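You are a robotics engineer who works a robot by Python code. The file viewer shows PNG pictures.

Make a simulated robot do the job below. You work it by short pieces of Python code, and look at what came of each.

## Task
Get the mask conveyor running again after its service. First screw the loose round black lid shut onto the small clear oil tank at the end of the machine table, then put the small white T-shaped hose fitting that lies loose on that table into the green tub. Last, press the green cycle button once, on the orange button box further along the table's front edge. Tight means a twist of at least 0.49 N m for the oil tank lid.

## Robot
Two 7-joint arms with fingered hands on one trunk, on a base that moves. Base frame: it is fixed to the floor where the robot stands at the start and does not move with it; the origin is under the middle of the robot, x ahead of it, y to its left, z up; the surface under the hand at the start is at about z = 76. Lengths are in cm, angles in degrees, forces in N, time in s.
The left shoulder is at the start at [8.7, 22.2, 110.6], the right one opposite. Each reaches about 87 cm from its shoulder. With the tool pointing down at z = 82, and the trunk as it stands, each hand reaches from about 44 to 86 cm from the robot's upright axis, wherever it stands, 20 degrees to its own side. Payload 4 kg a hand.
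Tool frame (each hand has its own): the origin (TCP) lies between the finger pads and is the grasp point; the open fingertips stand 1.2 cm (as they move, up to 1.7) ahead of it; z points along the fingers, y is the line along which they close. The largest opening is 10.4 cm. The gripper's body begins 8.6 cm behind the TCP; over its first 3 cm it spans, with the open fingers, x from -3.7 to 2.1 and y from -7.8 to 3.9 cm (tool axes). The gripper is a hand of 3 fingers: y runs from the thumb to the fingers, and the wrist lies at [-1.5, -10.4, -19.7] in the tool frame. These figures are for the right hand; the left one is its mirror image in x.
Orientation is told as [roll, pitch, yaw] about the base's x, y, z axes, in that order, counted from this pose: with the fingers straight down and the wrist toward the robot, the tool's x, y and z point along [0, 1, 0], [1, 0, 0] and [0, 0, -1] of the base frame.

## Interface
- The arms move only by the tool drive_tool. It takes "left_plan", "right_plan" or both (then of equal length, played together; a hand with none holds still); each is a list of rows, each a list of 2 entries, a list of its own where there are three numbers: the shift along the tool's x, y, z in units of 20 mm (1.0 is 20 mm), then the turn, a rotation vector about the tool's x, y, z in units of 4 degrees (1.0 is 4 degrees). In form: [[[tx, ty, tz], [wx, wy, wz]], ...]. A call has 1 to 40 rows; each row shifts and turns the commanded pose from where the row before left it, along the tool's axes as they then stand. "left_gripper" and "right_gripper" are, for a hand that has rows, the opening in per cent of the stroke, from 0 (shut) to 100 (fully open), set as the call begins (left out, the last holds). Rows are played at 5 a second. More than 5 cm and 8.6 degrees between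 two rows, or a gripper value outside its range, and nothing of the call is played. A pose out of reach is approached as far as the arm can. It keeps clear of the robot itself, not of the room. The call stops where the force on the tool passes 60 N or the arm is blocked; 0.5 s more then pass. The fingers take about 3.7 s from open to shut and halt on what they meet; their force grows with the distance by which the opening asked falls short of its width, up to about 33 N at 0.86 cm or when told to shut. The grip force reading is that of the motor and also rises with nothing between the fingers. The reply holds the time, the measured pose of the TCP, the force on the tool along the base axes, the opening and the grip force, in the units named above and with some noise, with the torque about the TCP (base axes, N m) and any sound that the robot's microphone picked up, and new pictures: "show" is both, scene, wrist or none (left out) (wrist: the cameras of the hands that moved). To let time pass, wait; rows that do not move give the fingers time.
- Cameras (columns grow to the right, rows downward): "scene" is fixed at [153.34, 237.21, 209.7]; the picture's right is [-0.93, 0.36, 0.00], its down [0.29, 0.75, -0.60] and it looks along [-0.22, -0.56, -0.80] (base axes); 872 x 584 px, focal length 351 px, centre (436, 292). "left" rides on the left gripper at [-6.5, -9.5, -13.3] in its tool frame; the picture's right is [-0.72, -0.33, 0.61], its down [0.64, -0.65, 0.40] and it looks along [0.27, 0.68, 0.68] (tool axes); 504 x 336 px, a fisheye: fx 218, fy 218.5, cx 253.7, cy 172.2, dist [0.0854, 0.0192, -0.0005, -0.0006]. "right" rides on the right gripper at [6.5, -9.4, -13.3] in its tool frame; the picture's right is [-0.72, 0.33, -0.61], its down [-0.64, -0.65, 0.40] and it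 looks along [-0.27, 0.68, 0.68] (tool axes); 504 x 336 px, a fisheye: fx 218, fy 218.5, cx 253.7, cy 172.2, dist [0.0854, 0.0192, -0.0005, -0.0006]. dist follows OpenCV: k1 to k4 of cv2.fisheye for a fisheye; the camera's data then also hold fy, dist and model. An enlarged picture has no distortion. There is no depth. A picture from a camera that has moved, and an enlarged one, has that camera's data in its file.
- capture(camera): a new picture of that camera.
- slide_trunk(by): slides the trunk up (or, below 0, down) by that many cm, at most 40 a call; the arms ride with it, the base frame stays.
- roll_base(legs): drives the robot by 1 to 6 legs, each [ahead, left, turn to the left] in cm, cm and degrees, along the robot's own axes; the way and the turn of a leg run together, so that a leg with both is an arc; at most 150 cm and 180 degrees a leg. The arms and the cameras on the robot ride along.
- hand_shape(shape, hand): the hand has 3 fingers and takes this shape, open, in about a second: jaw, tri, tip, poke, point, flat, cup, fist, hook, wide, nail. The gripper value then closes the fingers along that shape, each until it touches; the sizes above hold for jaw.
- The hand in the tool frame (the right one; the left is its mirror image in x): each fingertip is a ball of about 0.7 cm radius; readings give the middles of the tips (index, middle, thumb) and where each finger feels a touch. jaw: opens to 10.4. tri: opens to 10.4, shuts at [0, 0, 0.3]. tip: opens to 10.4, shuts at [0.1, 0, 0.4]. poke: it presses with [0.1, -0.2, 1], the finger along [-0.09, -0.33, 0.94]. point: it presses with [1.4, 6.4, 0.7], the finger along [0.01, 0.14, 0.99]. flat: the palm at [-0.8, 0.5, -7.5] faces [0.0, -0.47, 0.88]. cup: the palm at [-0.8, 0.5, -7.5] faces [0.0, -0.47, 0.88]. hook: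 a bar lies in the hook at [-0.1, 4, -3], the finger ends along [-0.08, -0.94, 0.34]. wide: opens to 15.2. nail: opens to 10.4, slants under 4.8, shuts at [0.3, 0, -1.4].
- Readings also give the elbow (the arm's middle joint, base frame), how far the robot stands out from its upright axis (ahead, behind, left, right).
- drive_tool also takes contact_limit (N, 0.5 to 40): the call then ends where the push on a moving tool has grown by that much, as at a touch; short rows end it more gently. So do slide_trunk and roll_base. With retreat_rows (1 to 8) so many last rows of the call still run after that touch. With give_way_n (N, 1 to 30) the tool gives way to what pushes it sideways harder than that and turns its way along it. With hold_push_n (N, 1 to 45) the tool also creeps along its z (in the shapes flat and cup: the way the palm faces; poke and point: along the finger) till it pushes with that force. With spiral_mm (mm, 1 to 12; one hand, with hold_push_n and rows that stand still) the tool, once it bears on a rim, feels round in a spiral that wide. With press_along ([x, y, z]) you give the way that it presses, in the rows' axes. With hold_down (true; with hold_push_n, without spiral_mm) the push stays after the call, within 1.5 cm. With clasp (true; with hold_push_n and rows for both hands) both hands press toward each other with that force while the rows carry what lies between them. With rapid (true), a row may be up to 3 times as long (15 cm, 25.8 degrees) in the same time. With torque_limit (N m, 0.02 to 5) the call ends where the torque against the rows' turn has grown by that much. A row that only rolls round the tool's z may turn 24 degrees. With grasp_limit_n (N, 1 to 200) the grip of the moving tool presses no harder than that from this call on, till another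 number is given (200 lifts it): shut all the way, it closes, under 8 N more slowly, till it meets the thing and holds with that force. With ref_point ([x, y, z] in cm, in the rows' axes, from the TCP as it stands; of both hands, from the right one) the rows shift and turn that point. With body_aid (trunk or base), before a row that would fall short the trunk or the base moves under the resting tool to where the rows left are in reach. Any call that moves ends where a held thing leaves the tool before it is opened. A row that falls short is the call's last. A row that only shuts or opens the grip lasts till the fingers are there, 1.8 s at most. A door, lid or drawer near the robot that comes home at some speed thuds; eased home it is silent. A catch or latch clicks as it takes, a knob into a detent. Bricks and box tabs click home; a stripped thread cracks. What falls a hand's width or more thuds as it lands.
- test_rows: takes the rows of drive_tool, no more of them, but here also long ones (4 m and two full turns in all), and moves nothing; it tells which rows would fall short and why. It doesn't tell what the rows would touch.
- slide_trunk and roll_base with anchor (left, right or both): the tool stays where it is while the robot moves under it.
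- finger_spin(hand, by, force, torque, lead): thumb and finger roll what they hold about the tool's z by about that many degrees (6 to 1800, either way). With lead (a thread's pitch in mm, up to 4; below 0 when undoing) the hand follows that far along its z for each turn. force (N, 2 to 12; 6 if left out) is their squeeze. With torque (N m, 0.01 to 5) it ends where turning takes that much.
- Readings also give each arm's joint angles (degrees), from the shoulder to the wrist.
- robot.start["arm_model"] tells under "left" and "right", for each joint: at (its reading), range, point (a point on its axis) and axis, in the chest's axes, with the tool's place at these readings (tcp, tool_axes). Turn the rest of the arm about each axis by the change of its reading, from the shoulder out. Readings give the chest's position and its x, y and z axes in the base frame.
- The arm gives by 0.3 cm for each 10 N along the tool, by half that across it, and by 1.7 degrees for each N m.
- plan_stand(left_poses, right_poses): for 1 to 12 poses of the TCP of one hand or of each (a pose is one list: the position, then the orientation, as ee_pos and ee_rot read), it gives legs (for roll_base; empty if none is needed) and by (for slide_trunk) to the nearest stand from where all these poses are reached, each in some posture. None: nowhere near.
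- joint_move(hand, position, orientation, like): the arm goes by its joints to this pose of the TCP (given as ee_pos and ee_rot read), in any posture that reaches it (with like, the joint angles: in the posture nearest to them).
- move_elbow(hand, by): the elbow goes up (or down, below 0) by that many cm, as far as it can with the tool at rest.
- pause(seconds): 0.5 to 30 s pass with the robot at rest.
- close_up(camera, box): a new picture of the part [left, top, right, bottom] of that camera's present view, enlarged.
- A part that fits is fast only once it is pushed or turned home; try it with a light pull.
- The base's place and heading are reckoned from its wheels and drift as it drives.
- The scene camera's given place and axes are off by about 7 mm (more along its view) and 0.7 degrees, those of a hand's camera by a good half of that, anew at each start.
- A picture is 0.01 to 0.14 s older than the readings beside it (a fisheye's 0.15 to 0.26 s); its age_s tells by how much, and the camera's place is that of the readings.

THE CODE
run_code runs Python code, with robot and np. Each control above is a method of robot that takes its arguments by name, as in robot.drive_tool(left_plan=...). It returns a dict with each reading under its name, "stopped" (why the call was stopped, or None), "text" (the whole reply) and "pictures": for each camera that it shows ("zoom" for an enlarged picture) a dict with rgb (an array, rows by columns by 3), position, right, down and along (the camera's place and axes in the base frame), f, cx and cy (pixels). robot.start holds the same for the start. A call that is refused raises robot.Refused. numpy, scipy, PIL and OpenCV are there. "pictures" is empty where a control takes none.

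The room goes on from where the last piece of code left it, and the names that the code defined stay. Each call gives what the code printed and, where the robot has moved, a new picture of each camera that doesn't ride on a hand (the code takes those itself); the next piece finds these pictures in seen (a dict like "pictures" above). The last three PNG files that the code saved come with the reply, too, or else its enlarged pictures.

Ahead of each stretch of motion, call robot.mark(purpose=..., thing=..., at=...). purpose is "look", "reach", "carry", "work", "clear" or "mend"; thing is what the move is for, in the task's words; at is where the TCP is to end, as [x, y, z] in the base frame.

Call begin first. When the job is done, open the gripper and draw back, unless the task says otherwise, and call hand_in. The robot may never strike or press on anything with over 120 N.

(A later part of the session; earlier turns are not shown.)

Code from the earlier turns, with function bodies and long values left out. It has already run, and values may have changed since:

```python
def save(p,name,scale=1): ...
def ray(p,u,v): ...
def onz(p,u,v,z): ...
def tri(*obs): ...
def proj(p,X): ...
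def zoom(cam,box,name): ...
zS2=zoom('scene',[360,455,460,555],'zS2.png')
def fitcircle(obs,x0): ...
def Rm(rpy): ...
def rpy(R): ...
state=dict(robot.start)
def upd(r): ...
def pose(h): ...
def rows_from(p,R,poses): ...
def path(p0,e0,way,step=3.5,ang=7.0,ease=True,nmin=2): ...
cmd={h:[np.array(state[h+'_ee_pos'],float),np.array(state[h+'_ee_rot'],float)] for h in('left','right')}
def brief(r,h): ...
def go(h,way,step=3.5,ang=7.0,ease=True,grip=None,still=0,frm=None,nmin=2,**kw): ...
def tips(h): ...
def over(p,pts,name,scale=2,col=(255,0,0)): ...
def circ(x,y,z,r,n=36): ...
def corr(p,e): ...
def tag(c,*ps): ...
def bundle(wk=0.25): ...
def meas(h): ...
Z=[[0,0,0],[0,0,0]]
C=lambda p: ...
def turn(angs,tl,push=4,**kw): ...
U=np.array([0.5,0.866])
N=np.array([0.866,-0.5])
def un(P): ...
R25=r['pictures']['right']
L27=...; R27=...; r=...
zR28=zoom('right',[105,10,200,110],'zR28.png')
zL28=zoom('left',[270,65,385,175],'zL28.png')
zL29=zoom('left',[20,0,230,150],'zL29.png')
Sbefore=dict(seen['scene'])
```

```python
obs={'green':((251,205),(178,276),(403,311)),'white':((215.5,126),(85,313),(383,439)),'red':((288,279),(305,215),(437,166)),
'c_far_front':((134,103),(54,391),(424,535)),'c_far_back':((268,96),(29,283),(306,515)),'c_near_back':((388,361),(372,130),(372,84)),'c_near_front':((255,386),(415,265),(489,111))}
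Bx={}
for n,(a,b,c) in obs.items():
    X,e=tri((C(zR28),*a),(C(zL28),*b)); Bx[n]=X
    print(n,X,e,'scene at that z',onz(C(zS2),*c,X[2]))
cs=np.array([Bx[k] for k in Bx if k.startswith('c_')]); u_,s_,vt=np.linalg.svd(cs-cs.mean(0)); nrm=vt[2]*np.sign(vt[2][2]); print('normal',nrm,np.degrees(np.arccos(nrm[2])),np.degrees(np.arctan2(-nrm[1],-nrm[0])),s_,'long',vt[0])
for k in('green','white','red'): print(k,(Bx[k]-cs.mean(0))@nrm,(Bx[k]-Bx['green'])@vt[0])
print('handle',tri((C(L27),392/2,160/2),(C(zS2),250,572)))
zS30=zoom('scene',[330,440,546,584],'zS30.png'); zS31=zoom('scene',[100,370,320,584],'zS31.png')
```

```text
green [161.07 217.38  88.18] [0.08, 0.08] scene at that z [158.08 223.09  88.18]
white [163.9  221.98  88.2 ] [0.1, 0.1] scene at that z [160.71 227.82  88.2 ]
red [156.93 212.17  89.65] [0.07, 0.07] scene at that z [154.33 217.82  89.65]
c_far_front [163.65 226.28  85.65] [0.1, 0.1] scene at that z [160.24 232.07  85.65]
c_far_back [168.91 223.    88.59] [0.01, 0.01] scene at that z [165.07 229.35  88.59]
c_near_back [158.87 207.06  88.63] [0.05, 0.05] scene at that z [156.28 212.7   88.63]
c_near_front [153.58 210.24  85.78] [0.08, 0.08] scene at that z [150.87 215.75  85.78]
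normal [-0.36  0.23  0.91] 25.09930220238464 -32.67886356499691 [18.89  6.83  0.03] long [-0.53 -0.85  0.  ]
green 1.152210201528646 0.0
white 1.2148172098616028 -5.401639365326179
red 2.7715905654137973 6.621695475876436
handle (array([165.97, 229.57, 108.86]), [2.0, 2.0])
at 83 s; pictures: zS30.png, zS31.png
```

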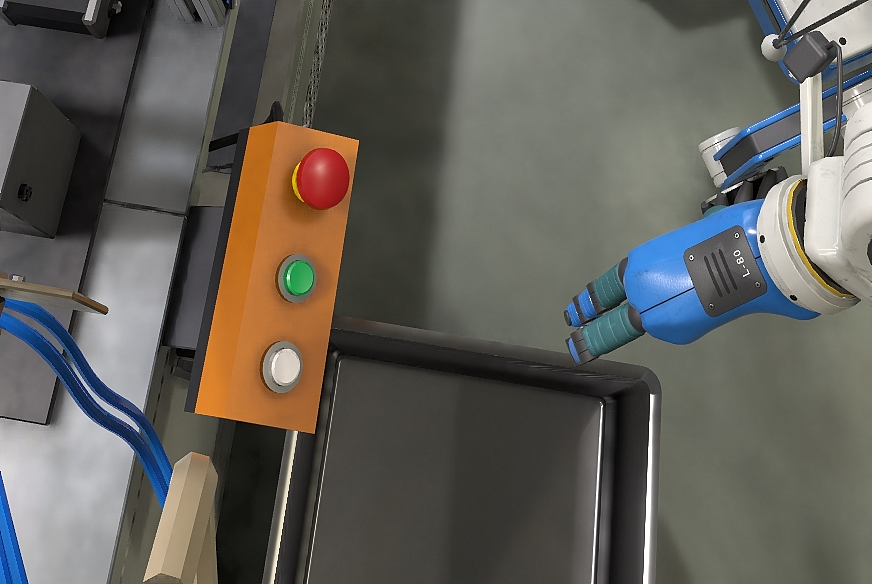

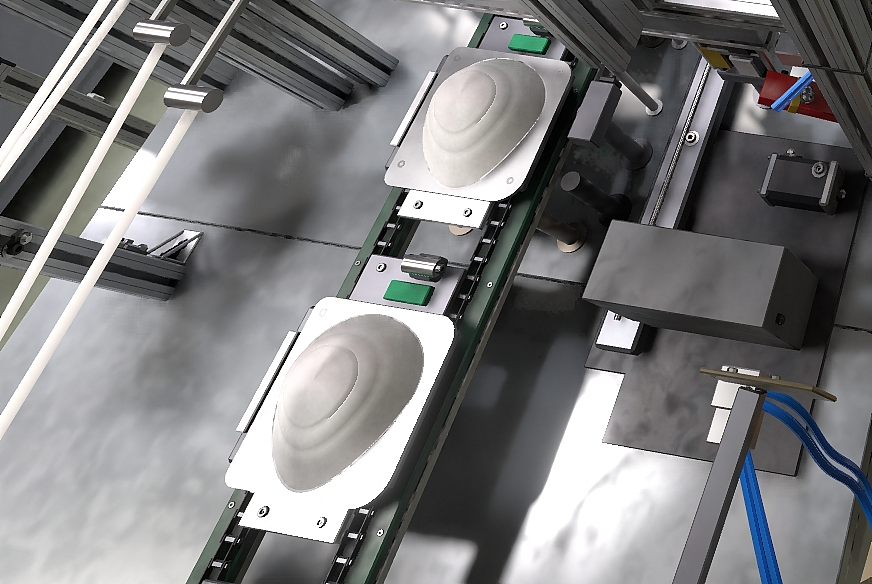

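```python
G=Bx['green']; eB=np.array([0,-35,-32.5]); RB=Rm(eB)
cmd['left']=[np.array(state['left_ee_pos'],float),np.array(state['left_ee_rot'],float)]
p0,e0=cmd['left']
h0=G+nrm*3.7-RB@np.array([-0.16,0.03,0.34])
t=robot.test_rows(left_plan=rows_from(p0,Rm(e0),path(p0,e0,[(h0+nrm*5,[0,-28,-27]),(h0,eB)],2.5,5)+[(h0-nrm*4.5,RB)])); print(t['text'])
if 'every row' in t['text']:
    robot.mark(purpose='reach',thing='green cycle button',at=[float(a) for a in h0])
    r=upd(robot.hand_shape(shape='poke',hand='left')); brief(r,'left')
    r=go('left',[(h0+nrm*5,[0,-28,-27]),(h0,eB)],step=2.5,ang=5,frm=meas('left'))
    L32=robot.capture(camera='left')['pictures']['left']; save(L32,'L32.png',2)
    zR32=zoom('right',[105,0,215,110],'zR32.png'); zL32=zoom('left',[200,150,330,280],'zL32.png')
```

```text
every row is in reach
left fingertips at the last pose, as now bent (base frame): [[164.9, 214.3, 91.0], [166.0, 215.7, 91.0], [157.1, 220.0, 84.4]]
t 84.2 stopped: None
  ee_pos [140.16, 229.15, 106.4]
  ee_rot [-0.1, 0.1, -3.0]
  ft_force [0.5, -0.6, 0.2]
  moment [0.05, -0.02, -0.01]
  width 0.0
  finger_force 0.0
  fingertips [[-0.29, -0.45, 0.08], [0.89, -0.37, -4.2], [-1.66, 0.46, -3.6]]
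  joint angles [55.7, 72.7, -21.3, 115.3, 71.1, -95.2, 45.9]
  elbow [112.46, 253.26, 110.11]
trunk travel left (down, up): [-51.3, 42.7]
robot x, y, heading: [83.81, 205.43, -3.0]
chest position: [83.97, 205.25, 109.63]
t 88.2 stopped: None
  ee_pos [159.34, 218.49, 92.05]
  ee_rot [-0.2, -34.9, -32.6]
  ft_force [1.1, -0.4, 0.3]
  moment [0.01, 0.0, 0.0]
  width 0.0
  finger_force 0.1
  fingertips [[-0.21, 0.09, 0.36], [0.94, -0.33, -4.74], [-0.61, -0.37, -4.05]]
  joint angles [43.6, 48.6, -32.1, 87.1, 58.8, -30.1, 4.1]
  elbow [115.74, 246.21, 97.22]
left joints allow a turn about the tool's z of: [10.0, -200.0]
trunk travel left (down, up): [-51.3, 42.7]
robot x, y, heading: [83.81, 205.43, -3.0]
chest position: [84.01, 205.21, 109.63]
at 88 s; pictures: scene, L32.png, zR32.png, zL32.png
```

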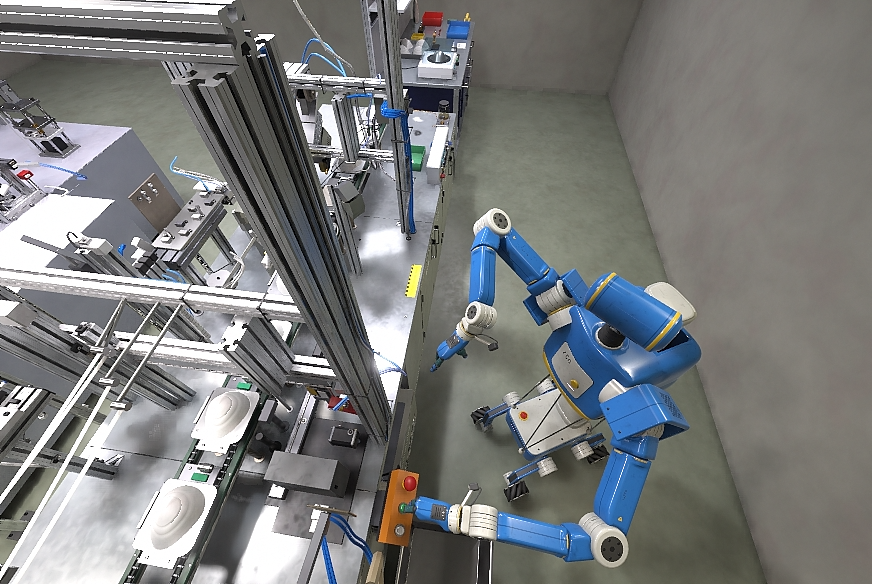

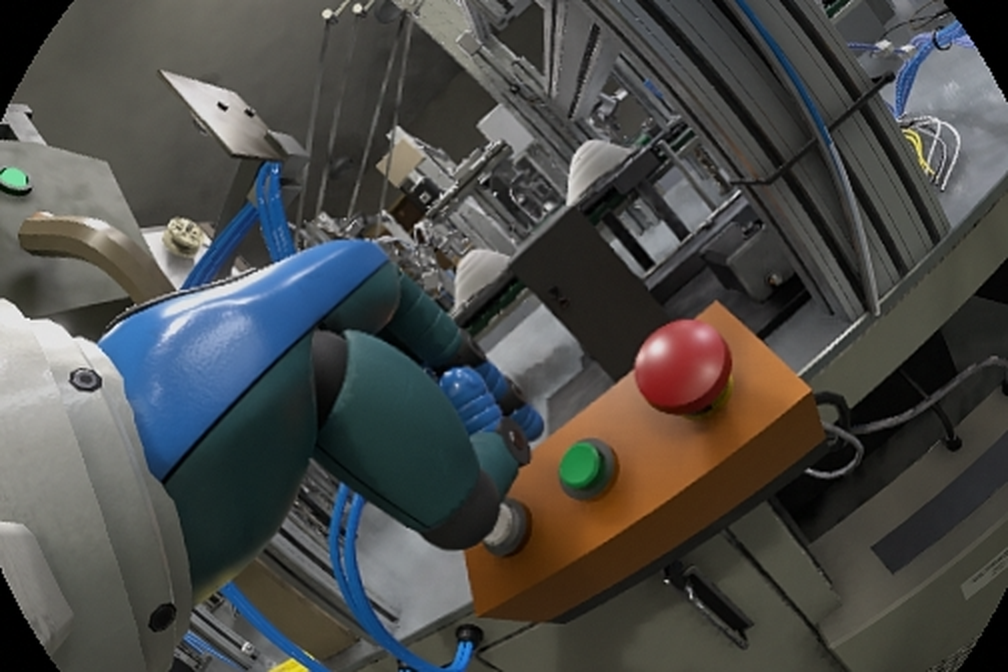

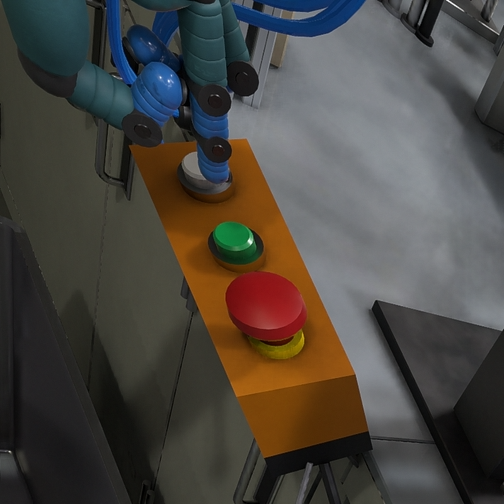

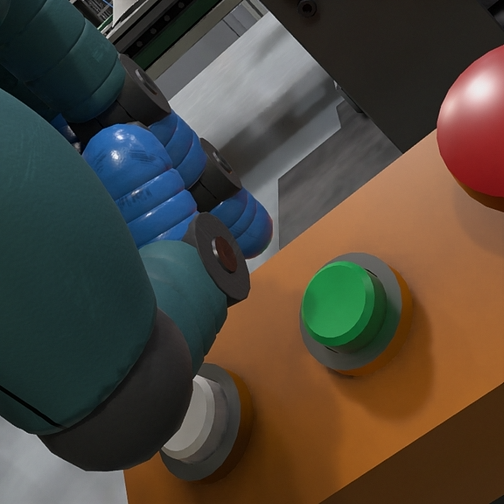

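```python
tag(0,zR32);tag(1,zL32)
G2,e=tri((C(zR32),233.5,236),(C(zL32),336.5,300)); print(G2,e,G)
Tp,e=tri((C(zR32),214,169),(C(zL32),245,230)); print(Tp,e,tips('left')[0])
for t in (Tp,tips('left')[0]):
    d=t-G2; print('height',d@nrm,'lateral',d-(d@nrm)*nrm)
```

```text
[161.08 217.45  88.14] [0.04, 0.04] [161.07 217.38  88.18]
[159.32 218.16  91.87] [0.0, 0.0] [159.46 218.16  91.81]
height 4.174747139630033 lateral [-0.27 -0.25 -0.04]
height 4.065505865797481 lateral [-0.17 -0.22 -0.01]
at 88 s; pictures: none, as the robot has not moved
```

```python
p,R=pose('left'); lat=np.array([0.2,0.23,0.02])
steps=[-nrm*0.45+lat/4]*4+[-nrm*0.45,-nrm*0.35,-nrm*0.25]+[-nrm*0.14]*13+[nrm*0.7,nrm*1.2,nrm*1.6,nrm*1.6]
rows=[[[float(a) for a in R.T@s/2],[0,0,0]] for s in steps]
robot.mark(purpose='work',thing='green cycle button',at=[float(a) for a in p+lat-nrm*3.9])
r=upd(robot.drive_tool(left_plan=rows,contact_limit=11,retreat_rows=4,show='wrist')); brief(r,'left')
print('end along normal',(np.array(r['left_ee_pos'])-p)@nrm,'-> deepest',(np.array(r['left_ee_pos'])-p)@nrm-5.1)
L33=r['pictures']['left']; save(L33,'L33.png',2)
zS33=zoom('scene',[100,370,320,584],'zS33.png'); zS34=zoom('scene',[425,140,470,185],'zS34.png')
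```

```text
t 94.8 stopped: None
  ee_pos [159.53, 218.82, 92.45]
  ee_rot [-0.2, -34.9, -32.6]
  ft_force [0.5, 0.5, 0.0]
  moment [-0.03, 0.01, 0.02]
  width 0.0
  finger_force 0.1
  fingertips [[-0.13, 0.04, 0.33], [0.94, -0.33, -4.74], [-0.61, -0.37, -4.05]]
  joint angles [43.8, 49.0, -31.9, 87.0, 59.7, -30.4, 3.5]
  elbow [115.63, 246.21, 97.14]
left joints allow a turn about the tool's z of: [0.0, -200.0]
trunk travel left (down, up): [-51.3, 42.7]
robot x, y, heading: [83.81, 205.43, -3.0]
chest position: [84.01, 205.22, 109.63]
heard: click
end along normal 0.3699718500885924 -> deepest -4.730028149911408
at 95 s; pictures: scene, L33.png, zS33.png, zS34.png
```

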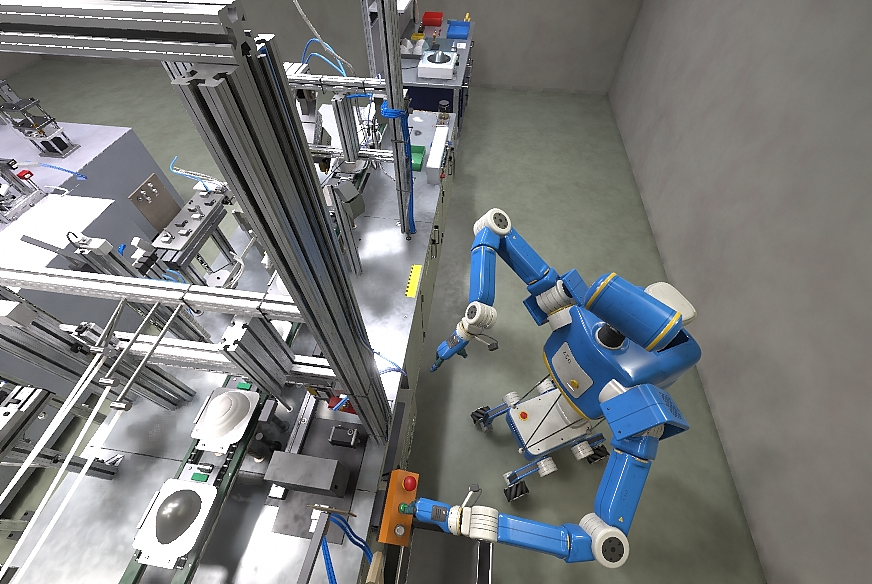

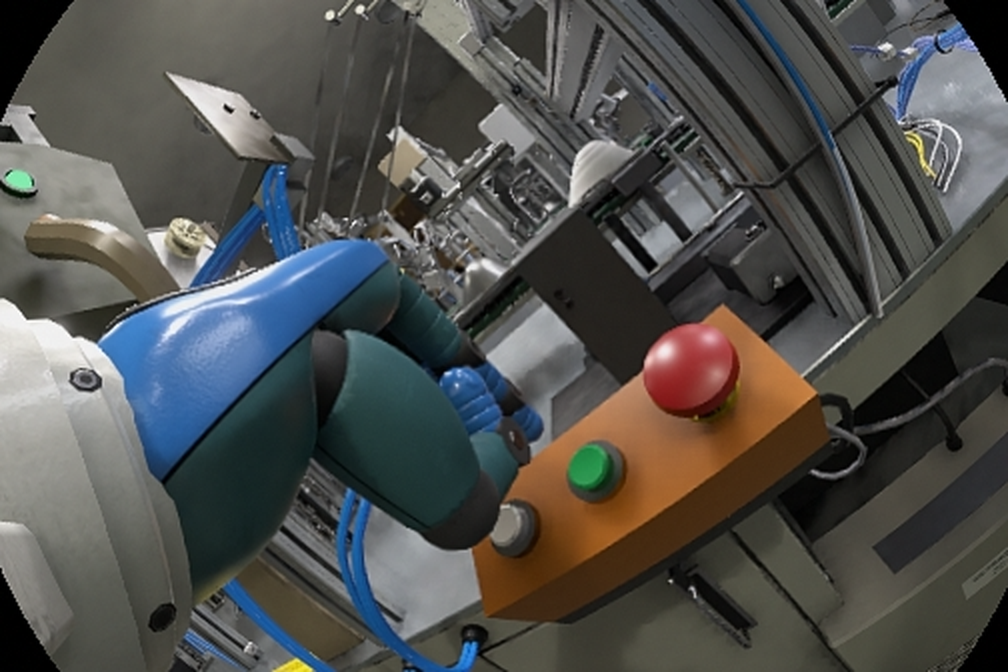

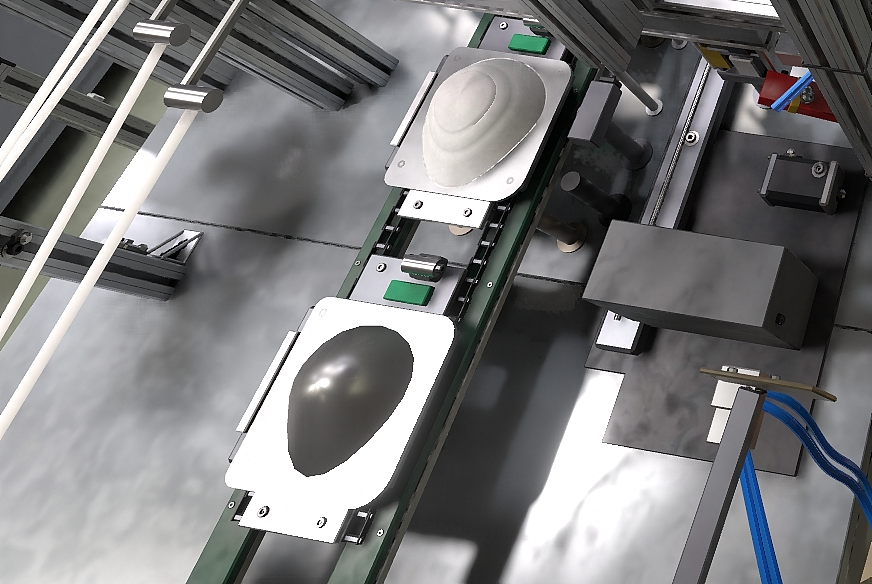

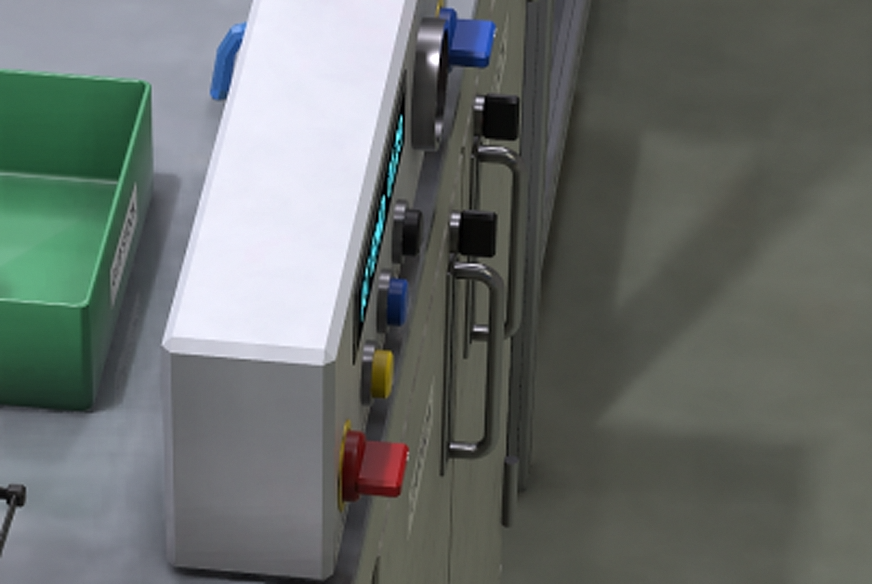

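```python
robot.mark(purpose='clear',thing='green cycle button',at=[142,228,105])
r=go('left',[([142,228,105],[0,-8,-4])],step=3.0,ang=6,frm=meas('left'))
r=upd(robot.hand_shape(shape='jaw',hand='left')); print(r['left_width'],r['right_width'])
zL35=zoom('left',[20,10,170,150],'zL35.png'); zS35=zoom('scene',[395,88,485,178],'zS35.png')
L35=robot.capture(camera='left')['pictures']['left']; save(L35,'L35.png',2)
```

```text
t 97.2 stopped: None
  ee_pos [141.93, 228.05, 104.79]
  ee_rot [0.0, -8.1, -3.7]
  ft_force [0.7, -0.5, 0.6]
  moment [-0.03, -0.02, 0.0]
  width 0.0
  finger_force 0.1
  fingertips [[-0.21, 0.09, 0.26], [0.94, -0.33, -4.74], [-0.61, -0.37, -4.05]]
  joint angles [49.6, 69.7, -18.7, 119.7, 60.9, -89.9, 47.1]
  elbow [112.32, 252.94, 107.32]
left joints allow a turn about the tool's z of: [200.0, -130.0]
trunk travel left (down, up): [-51.3, 42.7]
robot x, y, heading: [83.81, 205.43, -3.0]
chest position: [83.98, 205.23, 109.58]
9.65 9.94
at 98 s; pictures: scene, zL35.png, zS35.png, L35.png
```

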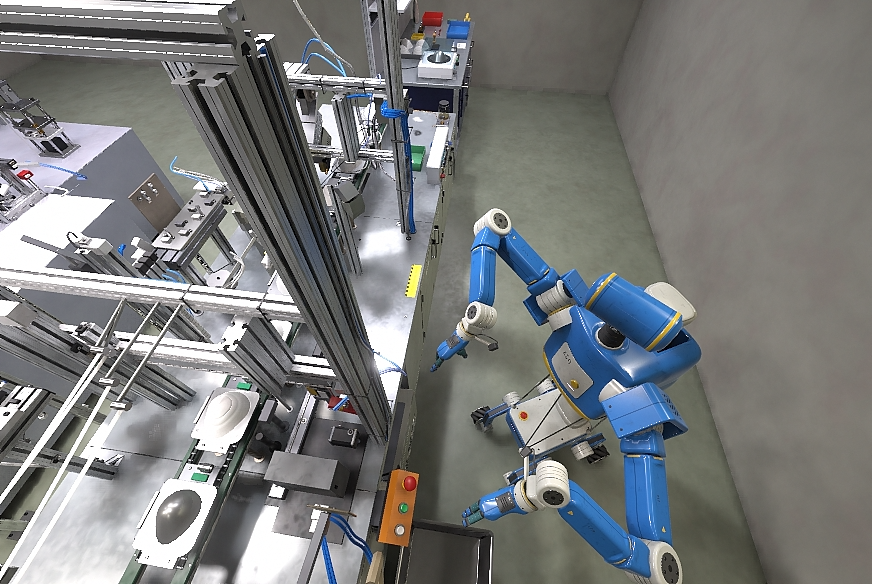

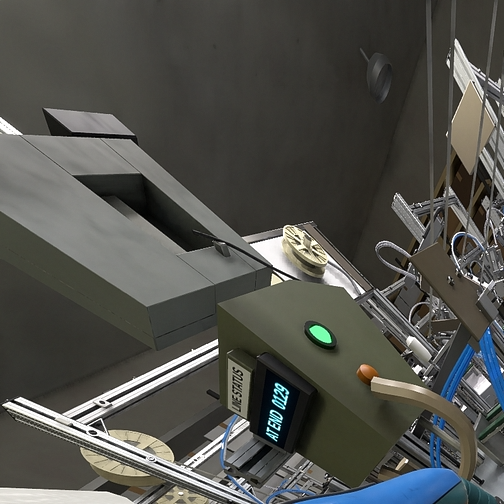

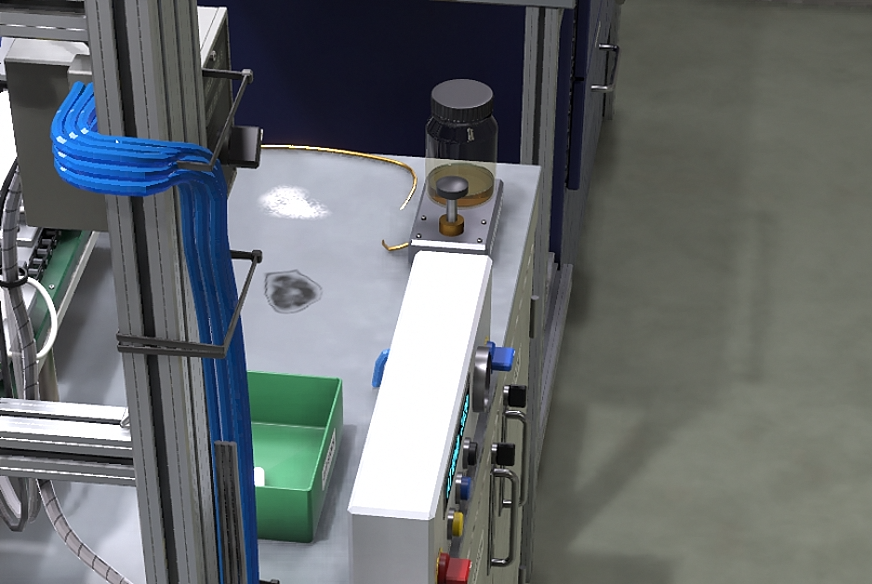

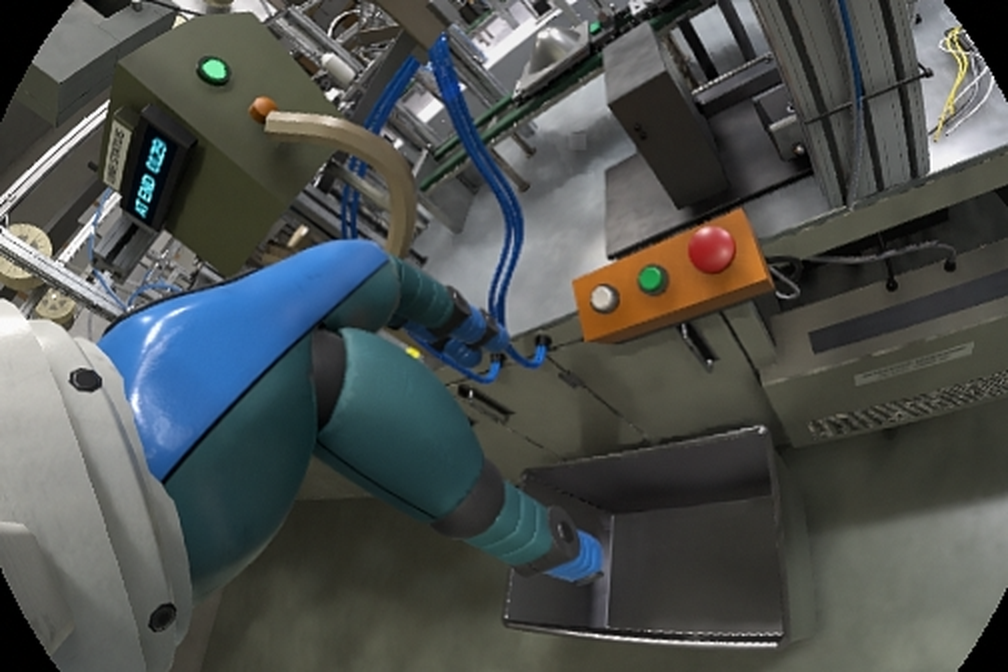

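Request:
hand_in()

```text
Handed in.
```

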